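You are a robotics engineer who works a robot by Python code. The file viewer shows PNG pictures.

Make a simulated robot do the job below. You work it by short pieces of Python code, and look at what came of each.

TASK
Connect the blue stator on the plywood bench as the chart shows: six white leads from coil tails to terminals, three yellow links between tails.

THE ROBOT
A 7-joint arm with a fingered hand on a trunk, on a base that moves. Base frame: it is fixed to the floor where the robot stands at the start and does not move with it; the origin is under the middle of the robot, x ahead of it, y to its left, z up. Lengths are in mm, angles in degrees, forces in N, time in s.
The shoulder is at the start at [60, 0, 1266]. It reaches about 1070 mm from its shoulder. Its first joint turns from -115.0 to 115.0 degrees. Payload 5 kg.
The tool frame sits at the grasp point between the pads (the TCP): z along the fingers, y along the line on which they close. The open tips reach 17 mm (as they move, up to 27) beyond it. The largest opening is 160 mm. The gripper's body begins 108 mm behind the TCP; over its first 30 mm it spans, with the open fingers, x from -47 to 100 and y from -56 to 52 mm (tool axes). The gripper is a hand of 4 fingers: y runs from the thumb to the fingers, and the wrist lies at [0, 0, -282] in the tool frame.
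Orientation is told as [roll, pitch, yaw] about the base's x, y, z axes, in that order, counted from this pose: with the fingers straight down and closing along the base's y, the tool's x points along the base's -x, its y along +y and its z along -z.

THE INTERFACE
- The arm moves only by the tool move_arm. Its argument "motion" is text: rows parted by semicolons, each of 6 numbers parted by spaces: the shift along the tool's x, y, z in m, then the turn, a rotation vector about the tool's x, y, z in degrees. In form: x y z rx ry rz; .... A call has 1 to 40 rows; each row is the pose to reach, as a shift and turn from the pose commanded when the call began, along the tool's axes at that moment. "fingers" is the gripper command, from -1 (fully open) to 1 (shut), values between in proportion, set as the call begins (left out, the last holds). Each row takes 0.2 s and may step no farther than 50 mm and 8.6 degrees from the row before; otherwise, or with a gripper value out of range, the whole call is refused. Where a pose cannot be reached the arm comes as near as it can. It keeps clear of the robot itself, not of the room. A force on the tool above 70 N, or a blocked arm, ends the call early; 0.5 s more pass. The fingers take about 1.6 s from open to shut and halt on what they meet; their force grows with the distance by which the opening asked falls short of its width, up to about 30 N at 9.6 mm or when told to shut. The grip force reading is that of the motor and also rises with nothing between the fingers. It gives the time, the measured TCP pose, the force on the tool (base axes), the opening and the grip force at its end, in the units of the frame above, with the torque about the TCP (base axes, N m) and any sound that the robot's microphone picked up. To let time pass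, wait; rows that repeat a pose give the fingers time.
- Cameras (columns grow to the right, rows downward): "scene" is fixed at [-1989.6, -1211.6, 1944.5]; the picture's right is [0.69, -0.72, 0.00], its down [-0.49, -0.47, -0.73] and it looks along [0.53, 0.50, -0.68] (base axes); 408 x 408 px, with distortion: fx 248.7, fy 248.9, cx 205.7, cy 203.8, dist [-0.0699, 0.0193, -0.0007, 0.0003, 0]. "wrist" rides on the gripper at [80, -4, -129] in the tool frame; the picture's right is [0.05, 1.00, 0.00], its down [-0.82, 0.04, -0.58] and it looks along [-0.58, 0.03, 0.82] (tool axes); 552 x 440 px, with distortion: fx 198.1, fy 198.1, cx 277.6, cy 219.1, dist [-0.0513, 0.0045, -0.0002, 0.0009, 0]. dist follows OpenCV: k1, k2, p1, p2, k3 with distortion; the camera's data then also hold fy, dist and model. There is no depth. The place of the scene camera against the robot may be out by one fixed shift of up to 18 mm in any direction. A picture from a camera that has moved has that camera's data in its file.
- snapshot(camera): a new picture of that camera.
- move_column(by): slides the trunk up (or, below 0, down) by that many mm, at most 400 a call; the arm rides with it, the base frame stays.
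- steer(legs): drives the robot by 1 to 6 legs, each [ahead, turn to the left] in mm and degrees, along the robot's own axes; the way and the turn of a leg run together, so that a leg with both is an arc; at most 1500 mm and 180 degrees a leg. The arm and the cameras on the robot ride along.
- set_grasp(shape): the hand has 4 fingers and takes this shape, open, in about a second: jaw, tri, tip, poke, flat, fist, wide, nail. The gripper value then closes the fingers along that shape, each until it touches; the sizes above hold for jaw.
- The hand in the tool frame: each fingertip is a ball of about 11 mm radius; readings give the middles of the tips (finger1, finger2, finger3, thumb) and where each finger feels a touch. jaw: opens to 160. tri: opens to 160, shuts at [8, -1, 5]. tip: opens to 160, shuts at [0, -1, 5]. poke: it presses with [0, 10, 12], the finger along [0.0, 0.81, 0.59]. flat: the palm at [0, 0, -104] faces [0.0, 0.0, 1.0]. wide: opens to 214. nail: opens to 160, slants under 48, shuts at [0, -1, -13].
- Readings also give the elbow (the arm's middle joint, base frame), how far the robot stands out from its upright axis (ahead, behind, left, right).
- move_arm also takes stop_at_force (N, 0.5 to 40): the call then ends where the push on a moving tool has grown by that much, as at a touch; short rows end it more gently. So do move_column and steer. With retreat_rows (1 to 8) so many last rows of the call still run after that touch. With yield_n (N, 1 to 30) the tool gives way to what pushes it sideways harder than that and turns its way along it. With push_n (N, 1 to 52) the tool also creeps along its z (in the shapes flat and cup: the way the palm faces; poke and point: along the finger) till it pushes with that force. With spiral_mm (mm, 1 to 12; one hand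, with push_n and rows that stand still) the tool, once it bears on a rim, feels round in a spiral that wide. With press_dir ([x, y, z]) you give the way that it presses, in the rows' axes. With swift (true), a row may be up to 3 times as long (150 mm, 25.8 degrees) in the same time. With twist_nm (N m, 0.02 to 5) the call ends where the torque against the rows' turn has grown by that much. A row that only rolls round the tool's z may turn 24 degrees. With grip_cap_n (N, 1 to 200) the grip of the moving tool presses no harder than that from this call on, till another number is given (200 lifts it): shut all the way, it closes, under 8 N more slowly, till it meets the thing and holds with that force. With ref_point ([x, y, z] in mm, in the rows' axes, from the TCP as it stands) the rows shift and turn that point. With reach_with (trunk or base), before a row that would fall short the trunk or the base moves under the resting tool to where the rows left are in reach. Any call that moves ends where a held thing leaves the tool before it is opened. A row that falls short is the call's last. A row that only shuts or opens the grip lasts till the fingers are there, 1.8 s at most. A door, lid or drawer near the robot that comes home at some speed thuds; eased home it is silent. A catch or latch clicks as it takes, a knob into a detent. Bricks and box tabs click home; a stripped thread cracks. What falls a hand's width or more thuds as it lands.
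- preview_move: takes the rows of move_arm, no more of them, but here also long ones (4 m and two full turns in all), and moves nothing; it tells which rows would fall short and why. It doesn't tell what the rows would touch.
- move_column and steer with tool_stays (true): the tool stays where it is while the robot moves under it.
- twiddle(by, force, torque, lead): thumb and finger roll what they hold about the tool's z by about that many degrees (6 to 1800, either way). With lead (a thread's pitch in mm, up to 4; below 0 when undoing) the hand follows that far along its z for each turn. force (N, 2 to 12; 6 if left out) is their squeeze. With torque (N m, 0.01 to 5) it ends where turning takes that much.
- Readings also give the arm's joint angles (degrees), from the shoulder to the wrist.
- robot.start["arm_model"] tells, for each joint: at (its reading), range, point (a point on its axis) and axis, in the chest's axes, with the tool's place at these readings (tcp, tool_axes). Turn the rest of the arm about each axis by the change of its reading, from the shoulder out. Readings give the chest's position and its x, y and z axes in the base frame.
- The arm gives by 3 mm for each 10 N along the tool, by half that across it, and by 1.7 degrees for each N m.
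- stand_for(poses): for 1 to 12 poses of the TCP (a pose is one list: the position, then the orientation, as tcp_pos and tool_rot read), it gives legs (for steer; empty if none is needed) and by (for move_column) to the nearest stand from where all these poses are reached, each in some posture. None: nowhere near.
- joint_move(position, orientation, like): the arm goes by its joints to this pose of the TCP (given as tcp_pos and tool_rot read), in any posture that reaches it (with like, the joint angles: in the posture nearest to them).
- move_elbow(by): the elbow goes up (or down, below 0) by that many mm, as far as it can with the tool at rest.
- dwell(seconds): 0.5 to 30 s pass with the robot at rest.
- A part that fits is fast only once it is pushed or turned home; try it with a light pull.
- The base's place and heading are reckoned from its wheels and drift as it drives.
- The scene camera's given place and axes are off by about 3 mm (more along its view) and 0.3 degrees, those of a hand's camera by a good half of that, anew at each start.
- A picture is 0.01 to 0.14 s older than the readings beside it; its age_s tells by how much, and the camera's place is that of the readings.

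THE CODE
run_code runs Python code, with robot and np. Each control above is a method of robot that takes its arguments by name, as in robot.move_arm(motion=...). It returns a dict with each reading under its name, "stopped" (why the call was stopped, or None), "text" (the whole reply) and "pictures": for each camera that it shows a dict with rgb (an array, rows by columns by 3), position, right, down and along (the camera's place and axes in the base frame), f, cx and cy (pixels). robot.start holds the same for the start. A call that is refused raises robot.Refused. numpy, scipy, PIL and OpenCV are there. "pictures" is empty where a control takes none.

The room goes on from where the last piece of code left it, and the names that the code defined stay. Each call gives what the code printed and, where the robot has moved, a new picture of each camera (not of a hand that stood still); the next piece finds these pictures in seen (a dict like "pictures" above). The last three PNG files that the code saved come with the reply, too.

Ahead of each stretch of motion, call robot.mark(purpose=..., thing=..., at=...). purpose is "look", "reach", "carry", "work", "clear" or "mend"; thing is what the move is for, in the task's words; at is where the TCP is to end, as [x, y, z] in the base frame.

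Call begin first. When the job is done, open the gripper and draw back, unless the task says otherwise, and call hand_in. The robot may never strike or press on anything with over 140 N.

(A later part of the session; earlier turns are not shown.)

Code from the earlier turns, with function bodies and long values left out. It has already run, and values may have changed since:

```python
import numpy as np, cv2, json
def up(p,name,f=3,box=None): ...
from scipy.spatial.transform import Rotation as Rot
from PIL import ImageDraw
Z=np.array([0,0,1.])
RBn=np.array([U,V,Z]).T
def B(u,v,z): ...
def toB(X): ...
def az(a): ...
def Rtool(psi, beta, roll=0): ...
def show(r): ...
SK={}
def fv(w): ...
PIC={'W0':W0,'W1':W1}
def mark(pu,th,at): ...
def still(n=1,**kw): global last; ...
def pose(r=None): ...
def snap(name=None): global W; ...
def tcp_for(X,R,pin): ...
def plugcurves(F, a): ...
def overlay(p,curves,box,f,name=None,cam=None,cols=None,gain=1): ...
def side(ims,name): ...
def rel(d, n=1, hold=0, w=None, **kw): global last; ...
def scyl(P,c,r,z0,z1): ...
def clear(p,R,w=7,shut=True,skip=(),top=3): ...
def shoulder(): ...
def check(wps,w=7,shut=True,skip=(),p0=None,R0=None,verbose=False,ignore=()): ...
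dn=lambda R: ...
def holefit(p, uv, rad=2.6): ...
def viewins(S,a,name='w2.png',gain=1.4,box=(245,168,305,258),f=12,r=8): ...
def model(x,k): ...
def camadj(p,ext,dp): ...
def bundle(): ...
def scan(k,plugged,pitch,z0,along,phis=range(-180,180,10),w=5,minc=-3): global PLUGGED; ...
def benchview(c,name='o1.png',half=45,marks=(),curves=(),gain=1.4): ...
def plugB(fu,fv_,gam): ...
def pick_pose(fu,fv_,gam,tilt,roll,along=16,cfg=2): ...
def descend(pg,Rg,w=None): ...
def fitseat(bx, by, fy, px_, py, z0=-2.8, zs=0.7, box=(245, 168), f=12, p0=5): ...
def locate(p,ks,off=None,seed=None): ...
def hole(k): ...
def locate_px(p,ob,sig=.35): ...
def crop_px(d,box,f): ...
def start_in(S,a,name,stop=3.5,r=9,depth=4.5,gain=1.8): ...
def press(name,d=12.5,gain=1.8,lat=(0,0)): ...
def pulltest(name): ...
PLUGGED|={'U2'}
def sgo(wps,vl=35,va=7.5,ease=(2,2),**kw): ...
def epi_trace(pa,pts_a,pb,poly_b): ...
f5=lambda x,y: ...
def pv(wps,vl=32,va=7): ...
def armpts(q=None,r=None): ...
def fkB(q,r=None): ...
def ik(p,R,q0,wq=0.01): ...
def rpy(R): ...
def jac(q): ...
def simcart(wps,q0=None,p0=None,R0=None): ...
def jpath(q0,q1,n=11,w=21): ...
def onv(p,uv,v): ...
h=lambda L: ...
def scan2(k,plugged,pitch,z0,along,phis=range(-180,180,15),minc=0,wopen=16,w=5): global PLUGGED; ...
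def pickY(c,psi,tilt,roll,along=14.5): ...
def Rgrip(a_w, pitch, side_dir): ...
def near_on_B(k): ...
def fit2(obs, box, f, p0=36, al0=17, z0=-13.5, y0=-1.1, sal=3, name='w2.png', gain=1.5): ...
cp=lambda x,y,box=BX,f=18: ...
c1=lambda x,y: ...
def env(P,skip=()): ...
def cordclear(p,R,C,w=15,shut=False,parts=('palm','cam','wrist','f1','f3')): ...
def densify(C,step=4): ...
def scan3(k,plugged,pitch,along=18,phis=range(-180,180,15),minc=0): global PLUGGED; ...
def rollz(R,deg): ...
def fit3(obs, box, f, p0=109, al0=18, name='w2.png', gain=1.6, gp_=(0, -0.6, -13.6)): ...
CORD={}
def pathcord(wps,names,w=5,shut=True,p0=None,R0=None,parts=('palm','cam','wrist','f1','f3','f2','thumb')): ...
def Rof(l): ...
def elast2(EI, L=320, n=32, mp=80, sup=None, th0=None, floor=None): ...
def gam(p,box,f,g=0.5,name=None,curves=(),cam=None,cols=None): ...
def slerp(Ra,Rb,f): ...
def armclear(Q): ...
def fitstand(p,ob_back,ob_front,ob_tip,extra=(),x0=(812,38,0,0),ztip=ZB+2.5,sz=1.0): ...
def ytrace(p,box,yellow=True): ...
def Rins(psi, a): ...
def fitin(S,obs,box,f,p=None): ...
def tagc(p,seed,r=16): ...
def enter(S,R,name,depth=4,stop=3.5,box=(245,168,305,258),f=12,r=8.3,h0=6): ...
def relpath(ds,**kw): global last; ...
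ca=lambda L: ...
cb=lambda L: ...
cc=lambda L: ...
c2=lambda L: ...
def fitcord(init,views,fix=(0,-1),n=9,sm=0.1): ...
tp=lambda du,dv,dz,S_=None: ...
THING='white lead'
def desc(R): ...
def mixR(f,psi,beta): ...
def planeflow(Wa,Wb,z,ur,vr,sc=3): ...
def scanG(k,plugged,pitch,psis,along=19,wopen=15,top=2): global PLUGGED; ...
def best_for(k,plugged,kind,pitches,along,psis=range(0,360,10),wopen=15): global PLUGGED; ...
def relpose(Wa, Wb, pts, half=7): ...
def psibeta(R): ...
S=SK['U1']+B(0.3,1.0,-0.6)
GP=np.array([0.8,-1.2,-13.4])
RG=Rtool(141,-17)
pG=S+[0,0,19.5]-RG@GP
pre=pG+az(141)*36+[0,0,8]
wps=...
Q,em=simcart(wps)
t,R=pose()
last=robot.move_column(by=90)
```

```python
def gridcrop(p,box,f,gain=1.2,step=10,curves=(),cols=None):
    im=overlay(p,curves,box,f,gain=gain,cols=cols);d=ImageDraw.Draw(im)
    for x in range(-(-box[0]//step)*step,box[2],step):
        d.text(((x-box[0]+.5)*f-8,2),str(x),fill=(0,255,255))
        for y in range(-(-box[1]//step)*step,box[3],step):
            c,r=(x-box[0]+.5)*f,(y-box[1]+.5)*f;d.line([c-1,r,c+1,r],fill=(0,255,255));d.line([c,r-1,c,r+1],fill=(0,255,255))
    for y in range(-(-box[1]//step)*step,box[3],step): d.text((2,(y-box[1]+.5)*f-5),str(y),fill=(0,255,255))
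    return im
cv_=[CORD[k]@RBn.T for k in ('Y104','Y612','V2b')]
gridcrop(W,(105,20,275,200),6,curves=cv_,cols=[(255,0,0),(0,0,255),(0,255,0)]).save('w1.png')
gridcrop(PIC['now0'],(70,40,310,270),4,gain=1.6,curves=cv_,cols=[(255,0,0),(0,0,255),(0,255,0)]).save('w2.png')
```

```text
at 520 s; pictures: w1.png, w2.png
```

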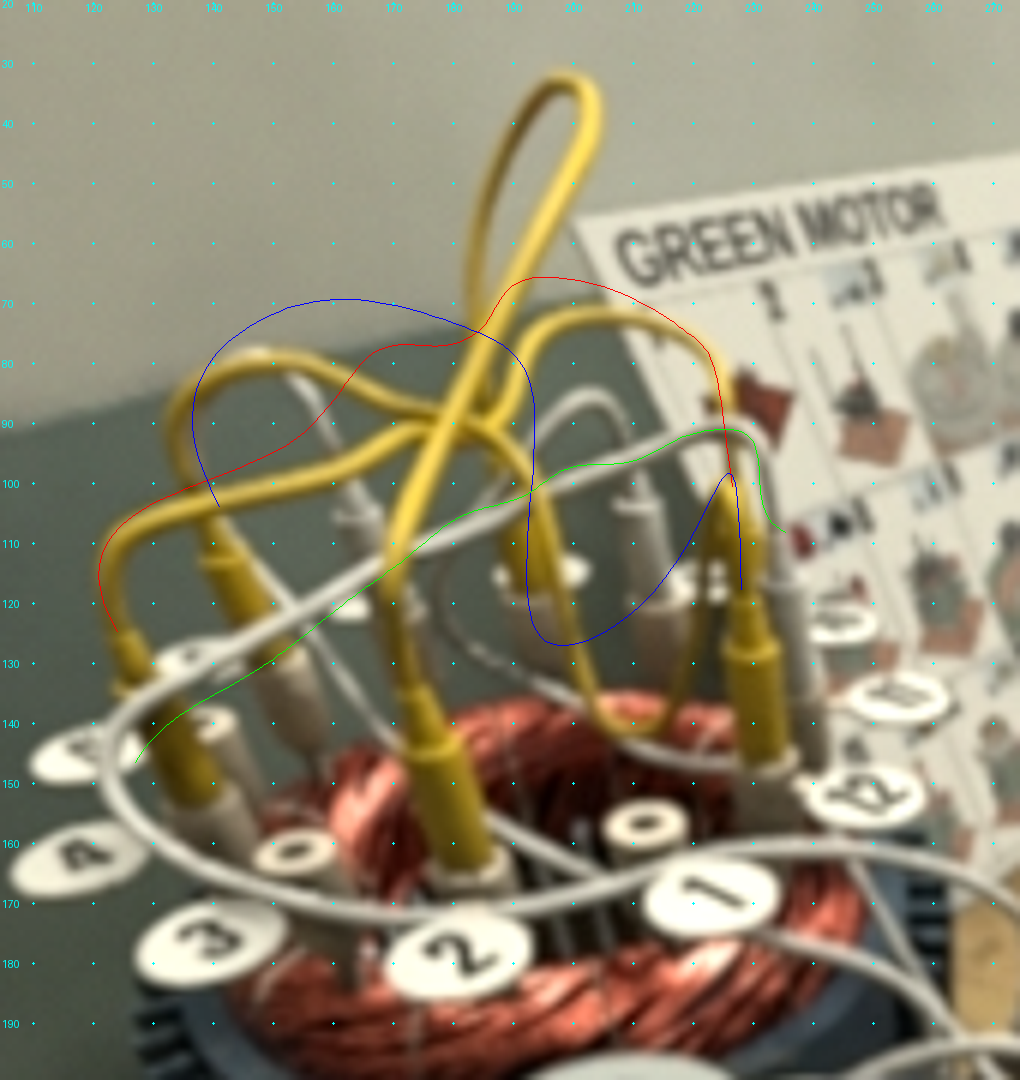

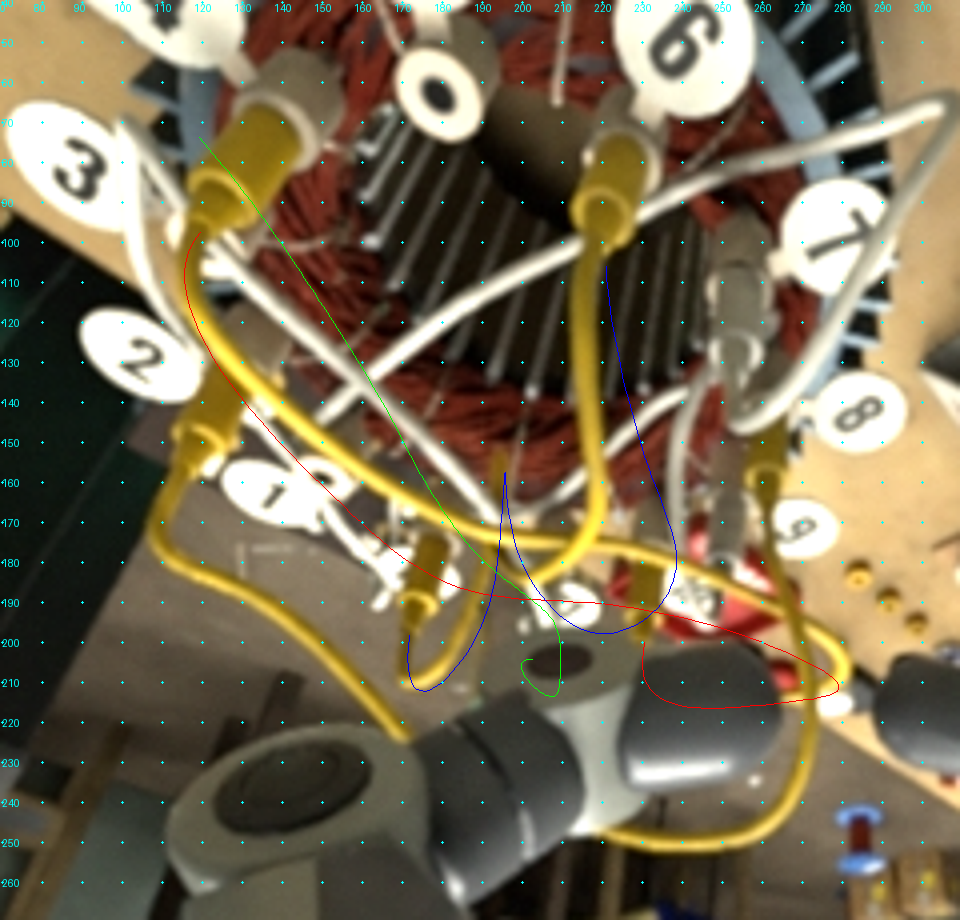

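```python
A_=PIC['u1_f'];N_=PIC['now0']
c1=lambda L:np.array([cp(x,y,(105,20),6) for x,y in L]);c2=lambda L:np.array([cp(x,y,(70,40),4) for x,y in L])
CORD['Y28']=fitcord([(770,-40,1063),(768,-42,1095),(785,-75,1120),(815,-120,1150),(845,-140,1160),(868,-142,1120),(870,-142,1063)],
 [(A_,c1([(410,680),(395,590),(410,500),(455,400),(505,280),(560,180),(592,120),(565,82),(520,125),(485,210),(473,300),(485,400)])),
  (N_,c2([(185,475),(160,520),(175,565),(250,600),(330,660),(400,730),(620,835),(700,845),(770,828),(805,760),(805,680),(785,600),(768,530)]))],n=11)
CORD['Y104']=fitcord([(839,-22,1063),(835,-25,1085),(830,-60,1085),(835,-100,1085),(850,-150,1090),(820,-165,1090),(801,-160,1063)],
 [(A_,c1([(118,625),(108,570),(135,520),(220,495),(330,472),(400,435),(490,418),(520,370),(560,325),(620,315),(690,345),(725,395)])),
  (N_,c2([(205,235),(190,290),(220,360),(310,440),(400,500),(500,535),(620,552),(730,590),(810,625),(842,670)]))],n=11)
CORD['Y612']=fitcord([(889,-73,1063),(885,-75,1095),(850,-90,1095),(815,-100,1085),(795,-110,1030),(770,-110,1040),(755,-108,1080),(751,-109,1063)],
 [(A_,c1([(205,510),(178,440),(205,380),(270,360),(330,375),(400,408),(470,428),(530,480),(560,590),(595,700),(635,730),(680,690),(710,590),(735,500)])),
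  (N_,c2([(600,240),(585,320),(592,420),(595,510),(560,570),(490,560),(500,460),(470,620),(425,685)]))],n=13)
CORD['V2c']=fitcord([(769,-141,1063),(775,-135,1090),(800,-90,1075),(815,-30,1055),(820,5,1040),(790,-10,1025),(755,-35,1025),(735,-80,1022),(700,-125,1015),(686,-130,978)],
 [(A_,c1([(775,500),(745,428),(690,435),(600,470),(480,520),(370,570),(260,635),(150,700),(108,765),(135,830),(230,885),(360,912),(500,912),(620,885),(760,855),(860,850),(980,885)])),
  (N_,c2([(500,520),(420,440),(340,365),(230,265),(160,185),(125,130),(135,200),(160,290),(250,410),(330,510),(385,585)]))],n=15)
cv_=[CORD[k]@RBn.T for k in ('Y104','Y612','V2c','Y28')]
side([gridcrop(A_,(105,20,275,200),5,curves=cv_,cols=[(255,0,0),(0,0,255),(0,255,0),(255,0,255)]),gridcrop(PIC['u1_a'],(20,0,300,200),3,curves=cv_,cols=[(255,0,0),(0,0,255),(0,255,0),(255,0,255)])],'w1.png')
CORD.pop('V2b',None)
```

```text
len 274.0 rms 0.16 [[770, -40, 1063], [771, -48, 1087], [784, -70, 1097], [790, -92, 1112], [799, -115, 1124], [811, -138, 1133], [830, -157, 1138], [854, -165, 1136], [871, -157, 1117], [874, -145, 1092], [870, -142, 1065]]
len 261.0 rms 0.18 [[839, -22, 1063], [832, -35, 1083], [826, -61, 1082], [830, -86, 1084], [841, -109, 1078], [852, -133, 1078], [866, -155, 1084], [866, -178, 1088], [843, -184, 1085], [820, -176, 1077], [802, -160, 1064]]
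len 269.0 rms 0.52 [[891, -71, 1062], [888, -73, 1083], [876, -86, 1092], [859, -99, 1087], [840, -108, 1081], [819, -109, 1078], [804, -102, 1063], [802, -100, 1040], [794, -104, 1022], [779, -113, 1035], [771, -117, 1057], [759, -118, 1077], [751, -109, 1064]]
len 411.0 rms 0.32 [[769, -141, 1063], [787, -140, 1082], [807, -120, 1073], [821, -95, 1066], [825, -65, 1061], [827, -35, 1056], [830, -8, 1047], [817, -2, 1029], [790, -11, 1025], [767, -28, 1020], [750, -54, 1019], [733, -79, 1020], [713, -101, 1019], [696, -119, 1006], [687, -130, 980]]
at 520 s; pictures: w1.png
```

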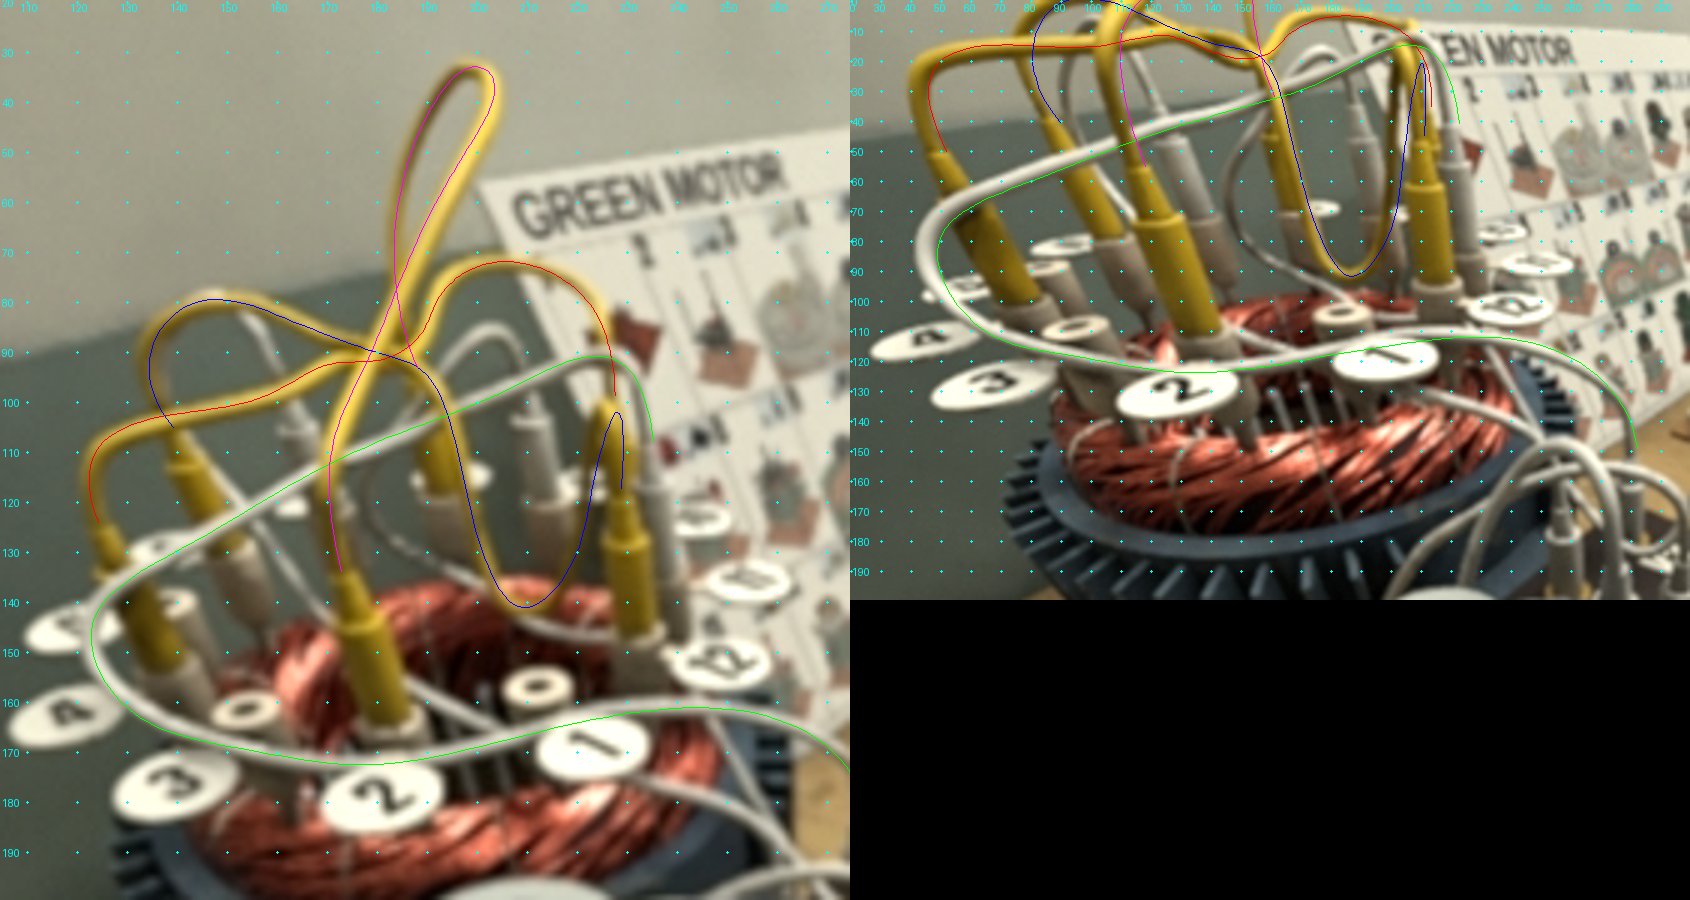

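```python
t,R=pose()
RG=Rtool(141,-18);pG=S+[0,0,19.5]-RG@GP
pre=pG+az(141)*36+[0,0,10]
wps=[(B(635,25,1050),Rtool(-52,50)),(B(640,60,1035),Rtool(-15,18)),(B(632,85,1010),Rtool(40,0)),(B(628,65,990),Rtool(95,-10)),(B(618,10,972),Rtool(130,-16)),(pre,RG)]
check(wps,16,False,ignore=());print(pv(wps));print(pathcord(wps,list(CORD.keys()),16,False))
Q,em=simcart(wps);print(Q[::14].round(),Q[-1].round(),em)
```

```text
n 79 wrist dist 318 424 min at 17 [(10.1, 'f3', 'tags', 52), (19.0, 'thumb', 'board', 78), (23.2, 'f2', 'plugU1', 78), (37.5, 'f2', 'box', 78), (39.6, 'f3', 'coil', 52)]
(36, 'would fall short: row 33 (row 33: joint 4 at its end (1 is at the shoulder); short by 13.0 mm and 313.0 degrees; another posture of the arm reaches the last pose; with re')
{'Y104': (103.1, 'f1', 46), 'U2': (126.6, 'f3', 54), 'Y612': (84.2, 'f1', 34), 'W1': (117.3, 'f1', 35), 'Y28': (55.3, 'f1', 40), 'V2c': (36.1, 'f3', 53)}
[[  -9.   63.   21.  134.  119. -119.  141.]
 [  26.   55.   50.  142.   95.  -95.   99.]
 [  53.   58.   65.  141.   88.  -66.   41.]
 [  55.   63.   67.  134.  103.  -63.  -10.]
 [  52.   69.   68.  127.  115.  -73.  -47.]
 [  49.   72.   67.  126.  113.  -82.  -74.]
 [  53.   75.   66.  133.  101.  -87. -100.]] [  67.   79.   62.  138.   82.  -84. -127.] 0.021296300171457005
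at 520 s; pictures: scene, wrist
```

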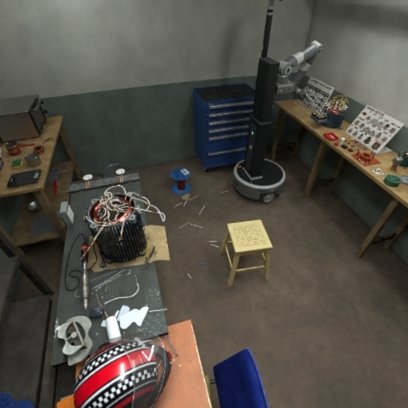

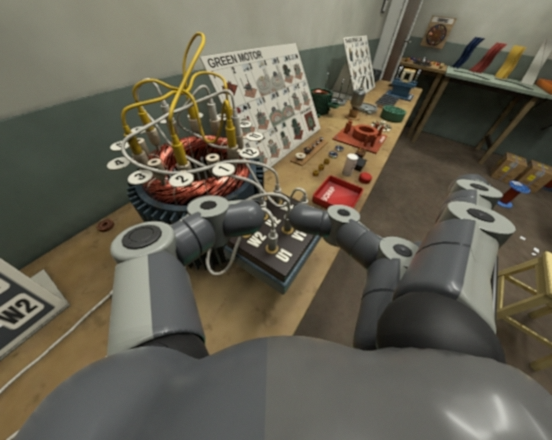

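```python
def rowstr(P,Rs,p0,R0):
    rows=[];prev=np.zeros(3)
    for p,R in zip(P,Rs):
        d=R0.T@(p-p0)/1000;rv=Rot.from_matrix(R0.T@R).as_rotvec(degrees=True);n=np.linalg.norm(rv)
        if n>1e-6:
            alt=rv*(n-360)/n
            if np.linalg.norm(alt-prev)<np.linalg.norm(rv-prev): rv=alt
        prev=rv;rows.append('%.5f %.5f %.5f %.3f %.3f %.3f'%(*d,*rv))
    return '; '.join(rows)
wps=[(B(640,28,1042),Rtool(-58,48)),(B(645,65,1025),Rtool(-22,14)),(B(630,88,1005),Rtool(38,-2)),(B(624,70,988),Rtool(95,-10)),(B(617,12,972),Rtool(130,-16)),(pre,RG)]
check(wps,16,False,ignore=());print(pv(wps))
```

```text
n 82 wrist dist 346 427 min at 17 [(13.9, 'f1', 'tags', 44), (19.0, 'thumb', 'board', 81), (23.2, 'f2', 'plugU1', 81), (37.5, 'f2', 'box', 81), (42.4, 'f3', 'coil', 55)]
(37, 'every row is in reach')
at 520 s; pictures: scene, wrist
```

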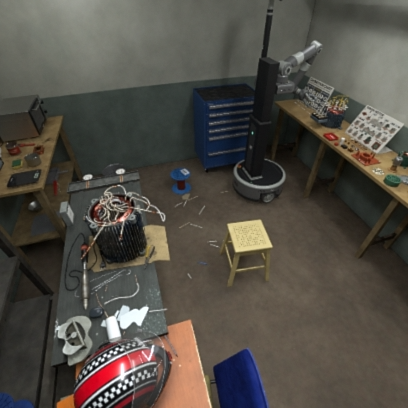

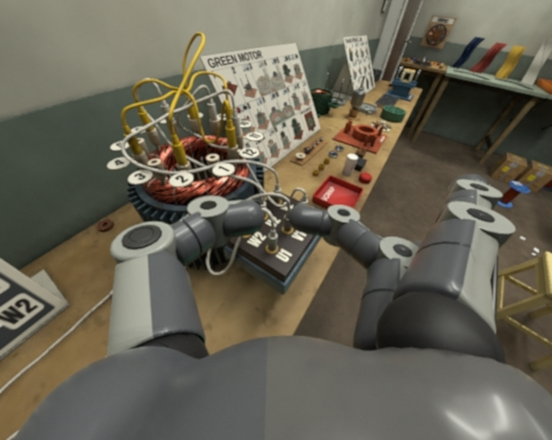

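```python
mark('reach',THING,pG)
try:
    sgo(wps,vl=32,va=7,w=17)
except robot.Refused as e:
    print('refused',e)
snap('g5_a');up(W,'w1.png',2)
t,R=pose()
def plug_at(Sx): return plugcurves(Sx,-Z)
overlay(W,plug_at(S)+plug_at(SK['V1']),(215,150,335,270),8,'w2.png',gain=1.5)
```

```text
t 527.5 tcpB [618.2 -29.8 960. ] rot [-0.1, -18.0, -68.7] F [-0.2  0.2  0.1] w 16.4 g 0.1 stop None
  q [71.5, 87.7, 66.7, 138.1, 85.0, -95.1, -128.7] tips [0.1, 18.7, -10.0] [-0.8, -21.1, -13.9]
  rows 37 err [ 0.4 -1.2  2.3] [-0.03  0.09 -0.23]
   ["joints allow a turn about the tool's z of: [300.0, -40.0]"]
  snap g5_a tcp [617.5 -30.1 960.9]
at 527 s; pictures: scene, wrist, w1.png, w2.png
```

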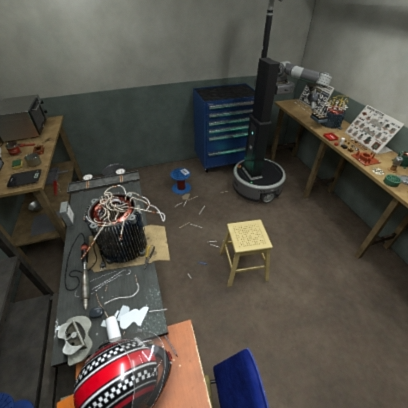

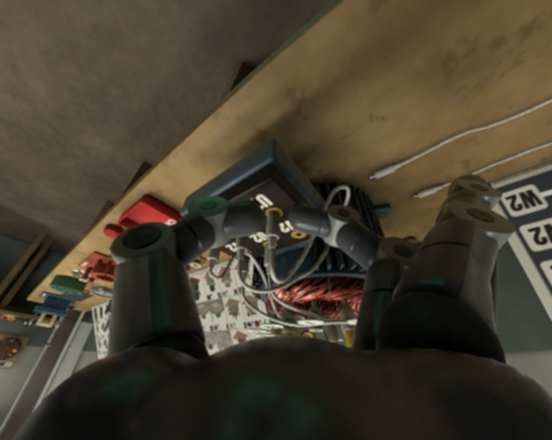

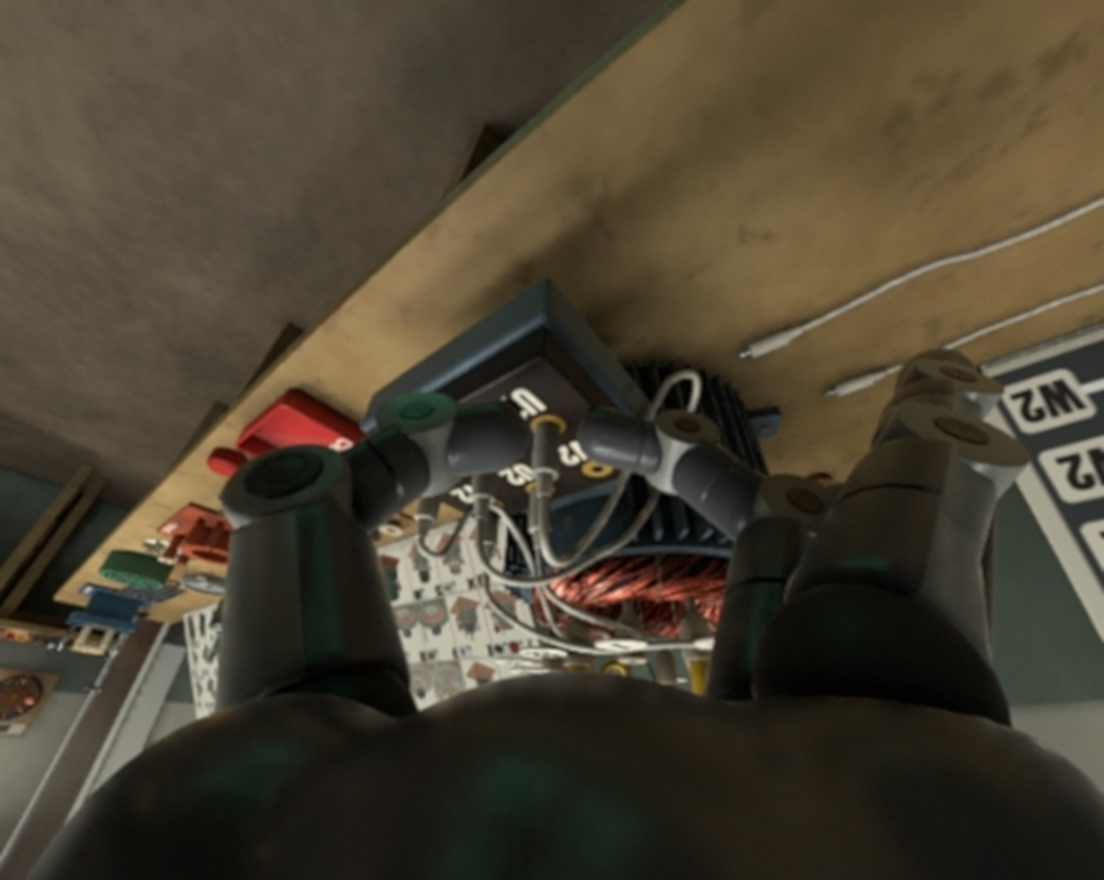

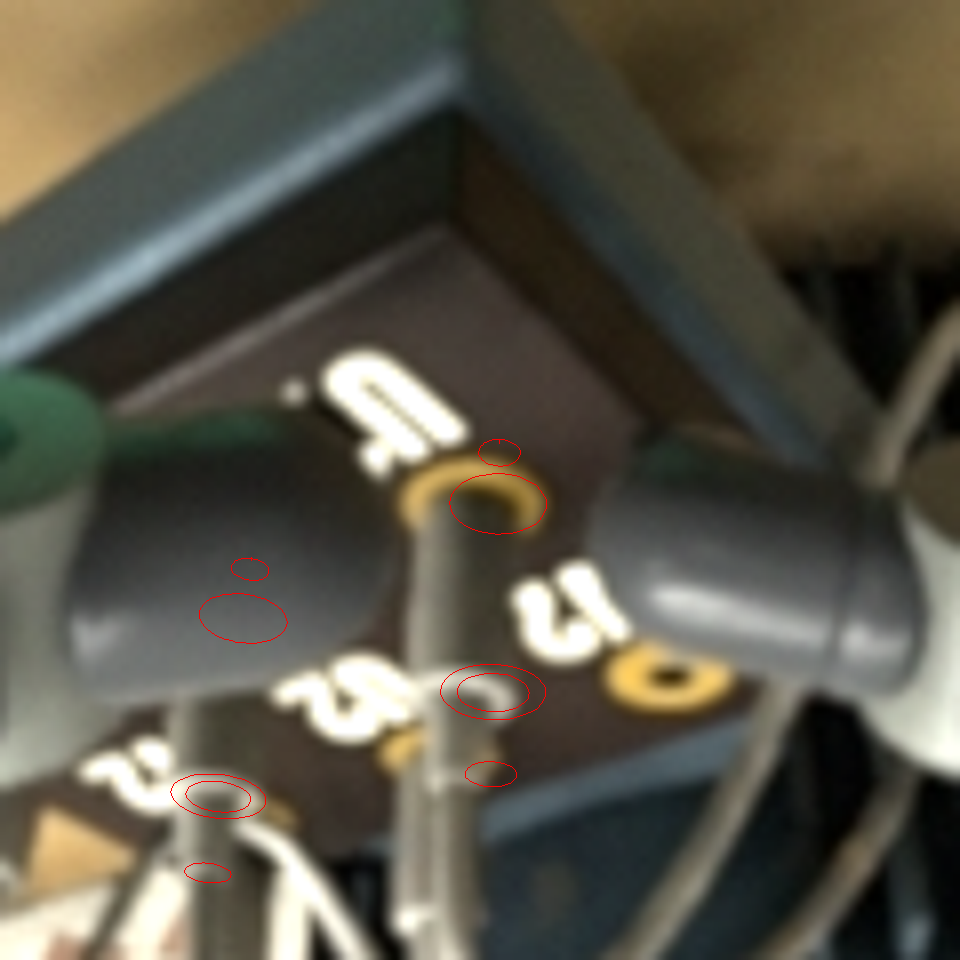

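```python
L3=locate_px(W,{'U1':cp(473,502,(215,150),8),'W2':cp(668,677,(215,150),8)})
S=L3['U1'];print(toB(S))
t,R=pose();pG=S+[0,0,19.5]-R@GP
print(toB(pG-t))
sgo([(pG+az(141)*18+[0,0,2],R),(pG,R)],vl=9,ease=(1,1),stop_at_force=4)
snap('g5_b');overlay(W,plug_at(S),(235,180,315,270),11,'w2.png',gain=1.8)
t,R=pose();print('plug centre in tool',((S+[0,0,19.5]-t)@R).round(1))
```

```text
shift [-1.7 -1.2 -0.4] [-0.01 -0.01 -0.06] res {'U1': [-0.2, 0.3], 'W2': [0.3, -0.4]}
[639.15778733 -51.45342917 940.95435143]
[ 26.23528338 -23.51874485 -12.90277042]
t 529.6 tcpB [644.5 -54.1 947. ] rot [-0.1, -18.0, -68.8] F [-0.3 -0.2 -0.6] w 16.4 g 0.1 stop None
  q [72.7, 89.7, 66.1, 132.6, 82.8, -92.1, -135.3] tips [0.1, 18.7, -10.0] [-0.8, -21.1, -13.9]
  rows 6 err [ 0.8 -0.4 -1. ] [ 0.06  0.02 -0.1 ]
   ["joints allow a turn about the tool's z of: [310.0, -40.0]"]
  snap g5_b tcp [642.6 -52.1 947.4]
plug centre in tool [ -1.1  -1.7 -13.3]
at 530 s; pictures: scene, wrist, w2.png
```

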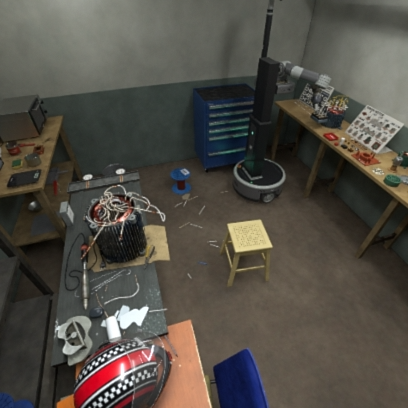

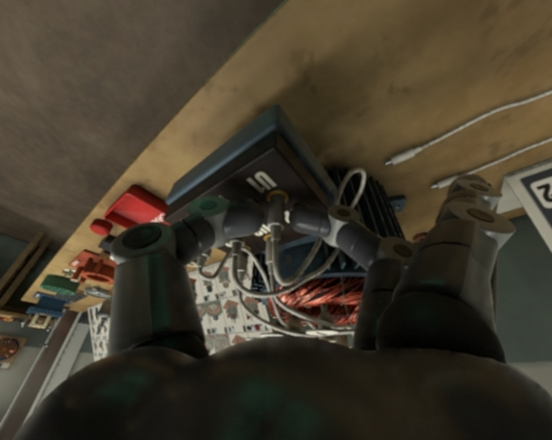

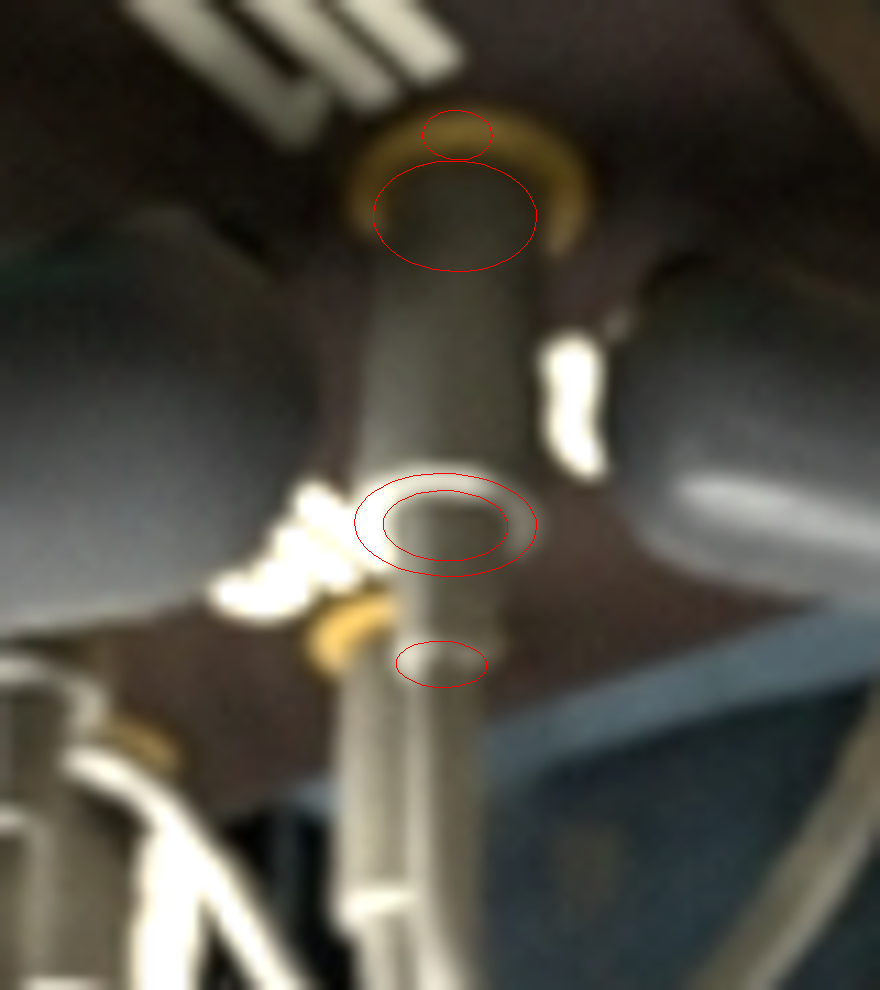

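```python
L3=locate_px(W,{'U1':cp(468,205,(235,180),11)});S=L3['U1']
F,a=fitin(S,{'back':(447,465),'front':(467,150),'boot':(445,655)},(235,180,315,270),11)
t,R=pose();c=(F-a*19.5-t)@R;print('grip point',c.round(1))
e=c-GP;e=e-(a@R)*(e@(a@R));print(e.round(1))
d=R@e;d[2]=0
relpath([d,d,d,d],fingers=1,grip_cap_n=24)
snap('g5_c');overlay(W,[],(235,180,315,270),11,'w2.png',gain=1.8)
```

```text
shift [-1.5 -0.3 -1.1] [ 0.01  0.02 -0.01] res {'U1': [0.0, 0.0]}
gap 0.1 axis [ 0.002  0.029 -1.   ] res [ 0.6 -0.1  0.  -0.  -0.7  0.1 -0.2 -0.2  0.   0.1] F tool [ 5.6 -0.8  5.7] a tool [0.326 0.024 0.945] pitch 109.0
grip point [ -0.7  -1.3 -12.7]
[-1.6 -0.1  0.5]
t 530.9 tcpB [646.6 -54.4 945.6] rot [0.0, -18.1, -68.8] F [1.3 1.  1.6] w 6.1 g 23.7 stop None
  q [72.6, 89.8, 66.0, 132.3, 82.7, -92.0, -135.5] tips [0.6, 12.8, -12.0] [-0.1, -15.8, -14.6]
   ['mean force: [0.75, 0.8, 0.4]', 'touch: [-, [0.7, 4.9, -11.3], -, [-0.1, -6.3, -16.0]]']
  snap g5_c tcp [645.9 -53.8 945.9]
at 531 s; pictures: scene, wrist, w2.png
```

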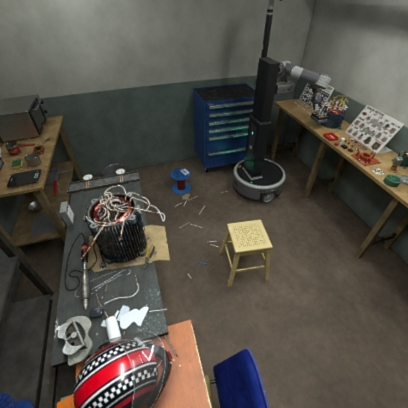

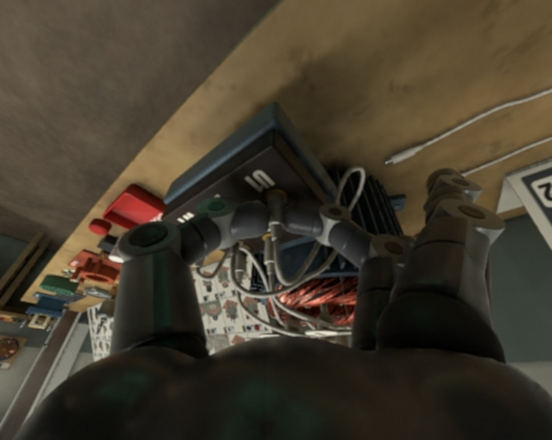

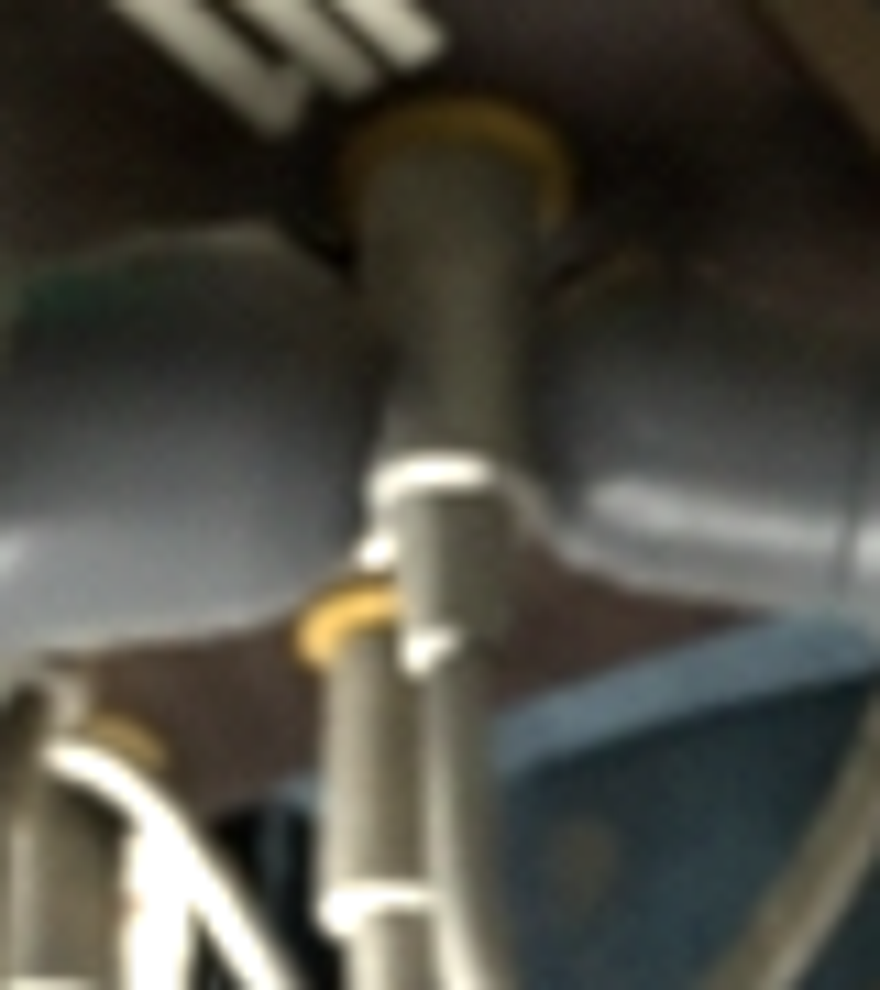

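```python
mark('carry',THING,SK['5']+[0,0,6])
rel(B(0,0,20),5,fingers=1,grip_cap_n=24)
PLUGGED.discard('U1')
t,R=pose()
R5=Rtool(132,-18)
wps=[(t+B(-6,0,50),R),(t+B(-2,-6,120),R),(B(672,-75,1135),slerp(R,R5,.4)),(B(715,-88,1148),R5)]
check(wps,8,True);print(pathcord(wps,list(CORD.keys()),8,True));print(pv(wps))
```

```text
t 532.2 tcpB [646.6 -52.5 966.6] rot [-0.1, -18.1, -68.8] F [-0.3  0.1  0.4] w 5.7 g 24.5 stop None
  q [72.7, 86.9, 68.8, 133.7, 86.7, -92.5, -135.3] tips [0.6, 12.8, -12.0] [-0.1, -15.8, -14.6]
   ['touch: [-, [1.0, 5.0, -12.1], -, [-0.3, -6.4, -13.8]]', 'heard: pop']
n 16 wrist dist 358 446 min at 5 [(13.6, 'f3', 'tags', 2), (16.4, 'thumb', 'plugV1', 0), (20.8, 'f3', 'stator', 0), (35.0, 'f3', 'coil', 0), (40.5, 'f2', 'board', 0)]
{'Y104': (61.6, 'f3', 15), 'U2': (115.8, 'f3', 15), 'Y612': (82.6, 'f2', 15), 'W1': (115.5, 'f3', 15), 'Y28': (43.1, 'f3', 9), 'V2c': (39.7, 'f3', 2)}
(10, 'every row is in reach')
at 532 s; pictures: scene, wrist
```

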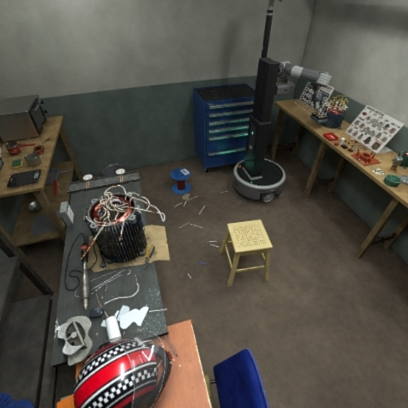

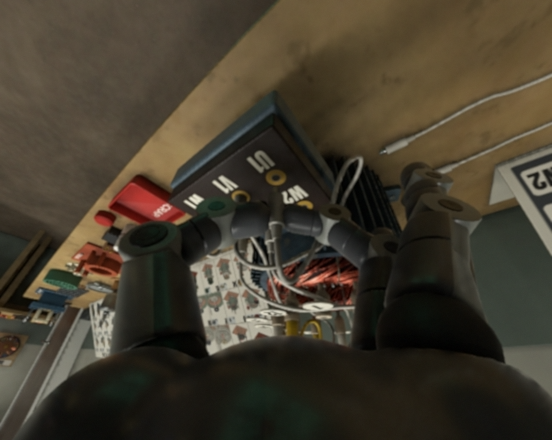

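```python
sgo(wps,vl=22,va=5,fingers=1,grip_cap_n=24)
snap('g5_d');up(W,'w1.png',2);overlay(W,[],(235,180,315,270),11,'w2.png',gain=1.5)
```

```text
t 535.1 tcpB [ 715.2  -88.5 1147.9] rot [0.1, -18.0, -77.2] F [ 0.7  0.  -0.3] w 5.8 g 24.4 stop None
  q [72.8, 70.3, 88.3, 122.5, 117.1, -96.6, -141.2] tips [0.6, 12.8, -12.0] [-0.1, -15.8, -14.6]
  rows 13 err [ 0.2 -0.5 -0.1] [ 0.02 -0.09  0.33]
   ['touch: [-, [0.5, 5.6, -11.6], -, [2.0, -5.9, -13.7]]', "joints allow a turn about the tool's z of: [360.0, -60.0]"]
  snap g5_d tcp [ 714.7  -88.4 1147.4]
at 535 s; pictures: scene, wrist, w1.png, w2.png
```

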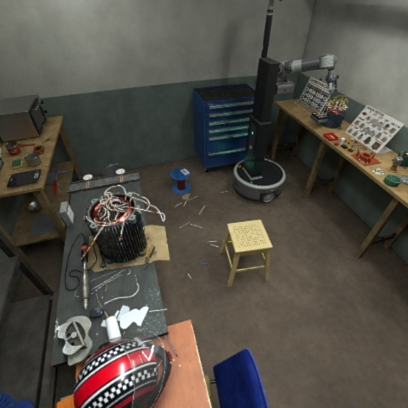

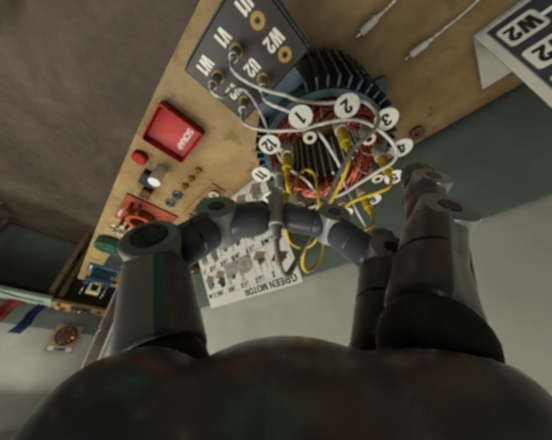

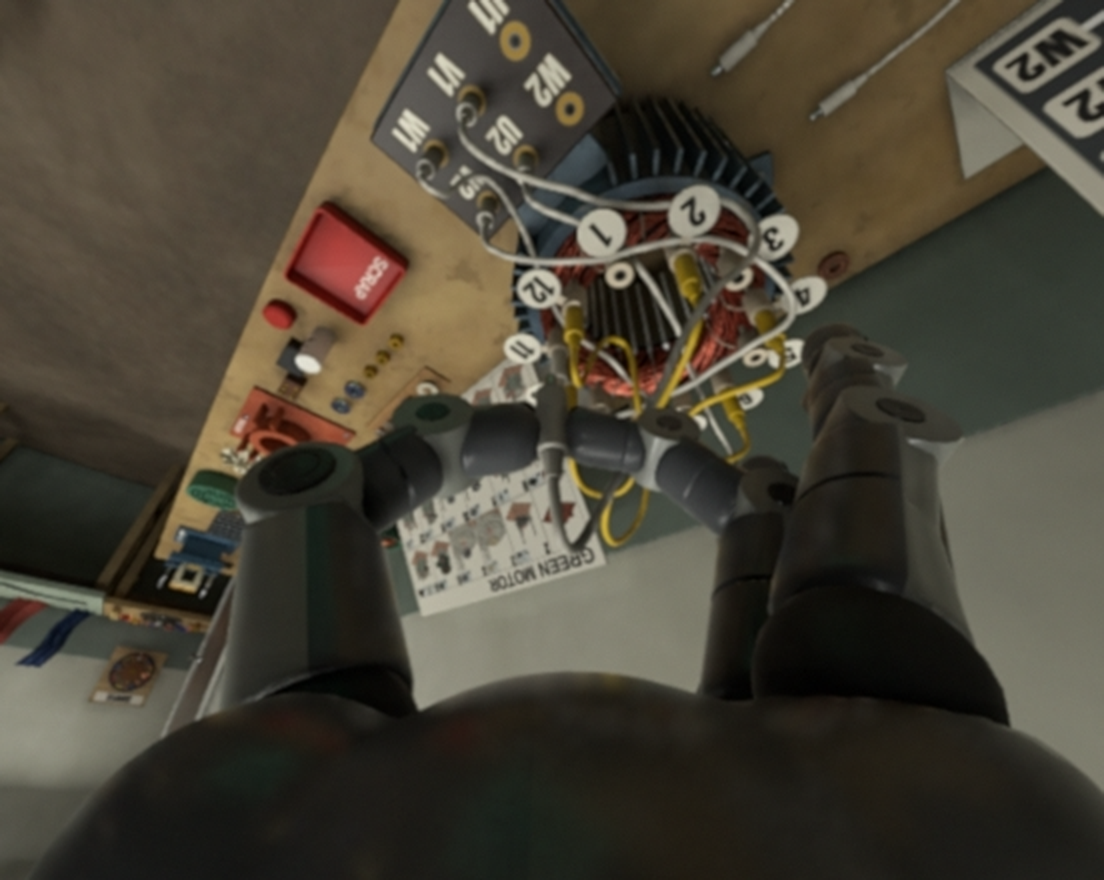

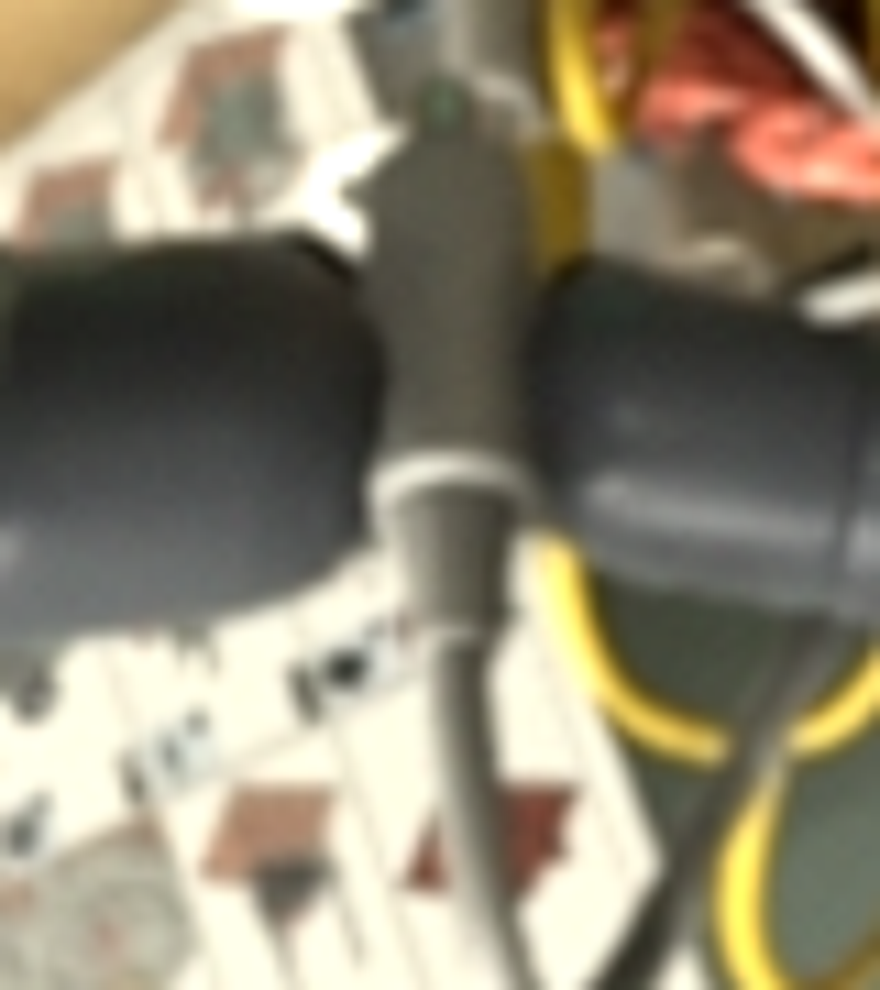

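```python
gridcrop(W,(215,30,425,220),5,gain=1.25).save('w1.png')
print(toB(W['position']),toB(last['contact_force']))
```

```text
[ 633.31429664   -5.90691761 1243.7       ] [ 0.66994049  0.03434743 -0.3       ]
at 535 s; pictures: w1.png
```

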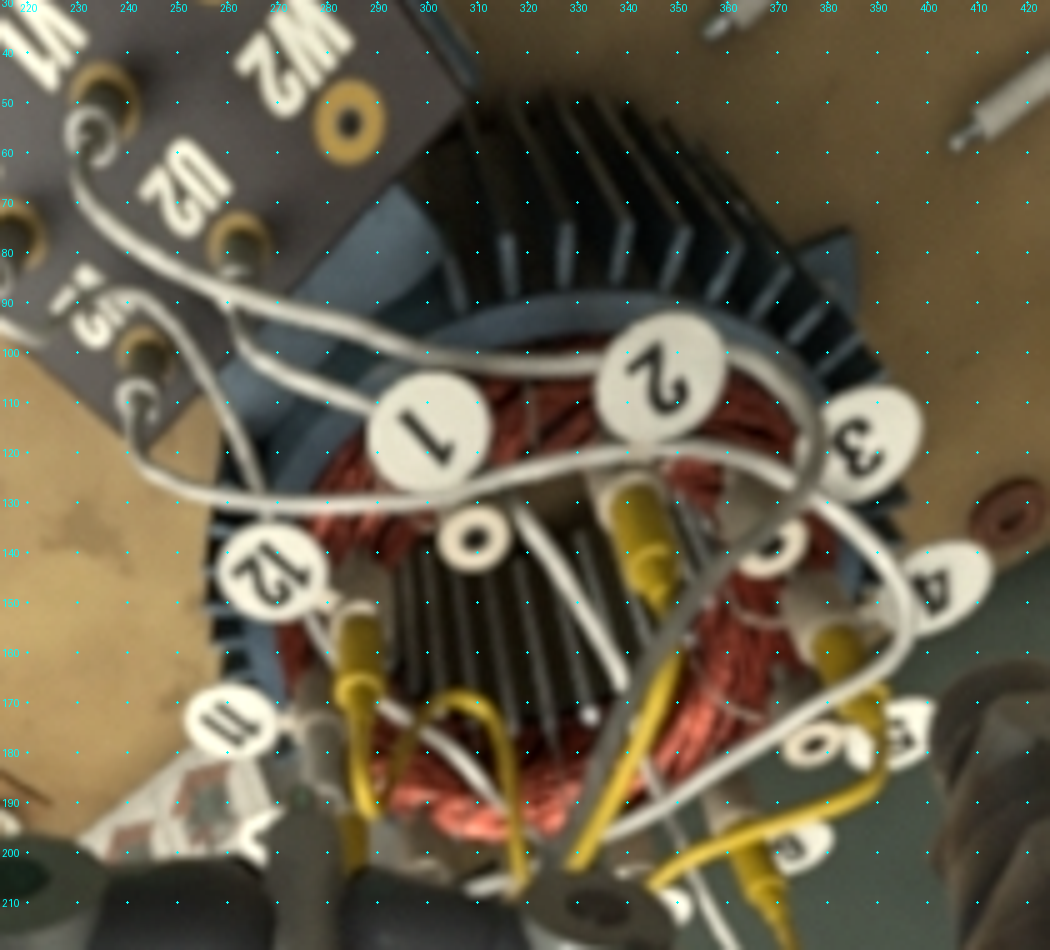

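```python
F_,a_,PIN=fit3({'back':(450,452),'boot':(455,628),'front':(445,135),'pin':(445,82)},(235,180,315,270),11,gp_=(0.4,-1,-13.3),al0=19)
t,R=pose();S=SK['5']
for psi in (135,142,150):
    R5=Rins(psi,a_);p5=tcp_for(S+[0,0,-10],R5,PIN)
    print(psi,psibeta(R5),toB(p5).round(),clear(p5,R5,7,True,top=3),clear(p5,R5,15,False,top=2),{k:cordclear(p5,R5,CORD[k],7,True,('thumb','f2','palm')) for k in ('Y104','Y612','V2c','Y28')})
R5=Rins(145,a_)
wps=[(B(750,-52,1152),slerp(R,R5,.1)),(B(792,-33,1150),slerp(R,R5,.3)),(B(842,-35,1138),slerp(R,R5,.7)),(tcp_for(S+B(8,8,66),R5,PIN),R5)]
check(wps,7,True);print(pathcord(wps,list(CORD.keys()),7,True));print(pv(wps))
Q,em=simcart(wps+[(tcp_for(S+[0,0,-10],R5,PIN),R5)]);print(Q[::6].round(),Q[-1].round(),em)
```

```text
seat [108.4  20.2  -0.3  -1.6  -2.1] res [ 0.2 -0.9  0.2  0.2 -0.3  1.5 -0.1 -0.2 -0.1  0.3 -0.3 -0.4 -0.3]
135 (np.float64(135.0), np.float64(-18.4), np.float64(2.1)) [ 875.  -42. 1035.] [(9.2, 'f2', 'tails'), (14.8, 'f2', 'tags'), (18.9, 'thumb', 'plug4')] [(10.7, 'f2', 'tails'), (14.9, 'f2', 'tags')] {'Y104': (-8.9, 'thumb'), 'Y612': (15.6, 'thumb'), 'V2c': (-8.3, 'thumb'), 'Y28': (15.3, 'thumb')}
142 (np.float64(142.0), np.float64(-18.4), np.float64(2.1)) [ 876.  -42. 1035.] [(9.2, 'f2', 'tails'), (14.8, 'f2', 'tags'), (17.1, 'thumb', 'plug6')] [(10.7, 'f2', 'tails'), (14.9, 'f2', 'tags')] {'Y104': (-9.5, 'thumb'), 'Y612': (10.3, 'thumb'), 'V2c': (-5.3, 'thumb'), 'Y28': (18.0, 'thumb')}
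150 (np.float64(150.0), np.float64(-18.4), np.float64(2.1)) [ 876.  -41. 1035.] [(9.2, 'f2', 'tails'), (14.8, 'f2', 'tags'), (15.0, 'thumb', 'plug6')] [(10.7, 'f2', 'tails'), (14.8, 'thumb', 'plug6')] {'Y104': (-13.1, 'thumb'), 'Y612': (4.3, 'thumb'), 'V2c': (-0.4, 'thumb'), 'Y28': (21.4, 'thumb')}
n 14 wrist dist 449 585 min at 0 [(54.1, 'thumb', 'plug6', 13), (56.5, 'thumb', 'plug4', 13), (70.0, 'thumb', 'plug7', 13), (74.8, 'f1', 'plug2', 0), (75.9, 'f3', 'wall', 13)]
{'Y104': (39.7, 'thumb', 13), 'U2': (58.7, 'thumb', 13), 'Y612': (32.7, 'thumb', 13), 'W1': (68.8, 'thumb', 13), 'Y28': (41.4, 'thumb', 9), 'V2c': (57.9, 'thumb', 13)}
(9, 'every row is in reach')
[[  71.   70.   88.  122.  117.  -97. -141.]
 [  61.   71.   86.  113.  118.  -97. -142.]
 [  56.   77.   86.  102.  113.  -97. -153.]
 [  52.   85.   86.   95.  106.  -96. -160.]] [  53.   90.   83.   96.   99.  -93. -160.] 0.0025734744006253567
at 536 s; pictures: scene, wrist, w2.png
```

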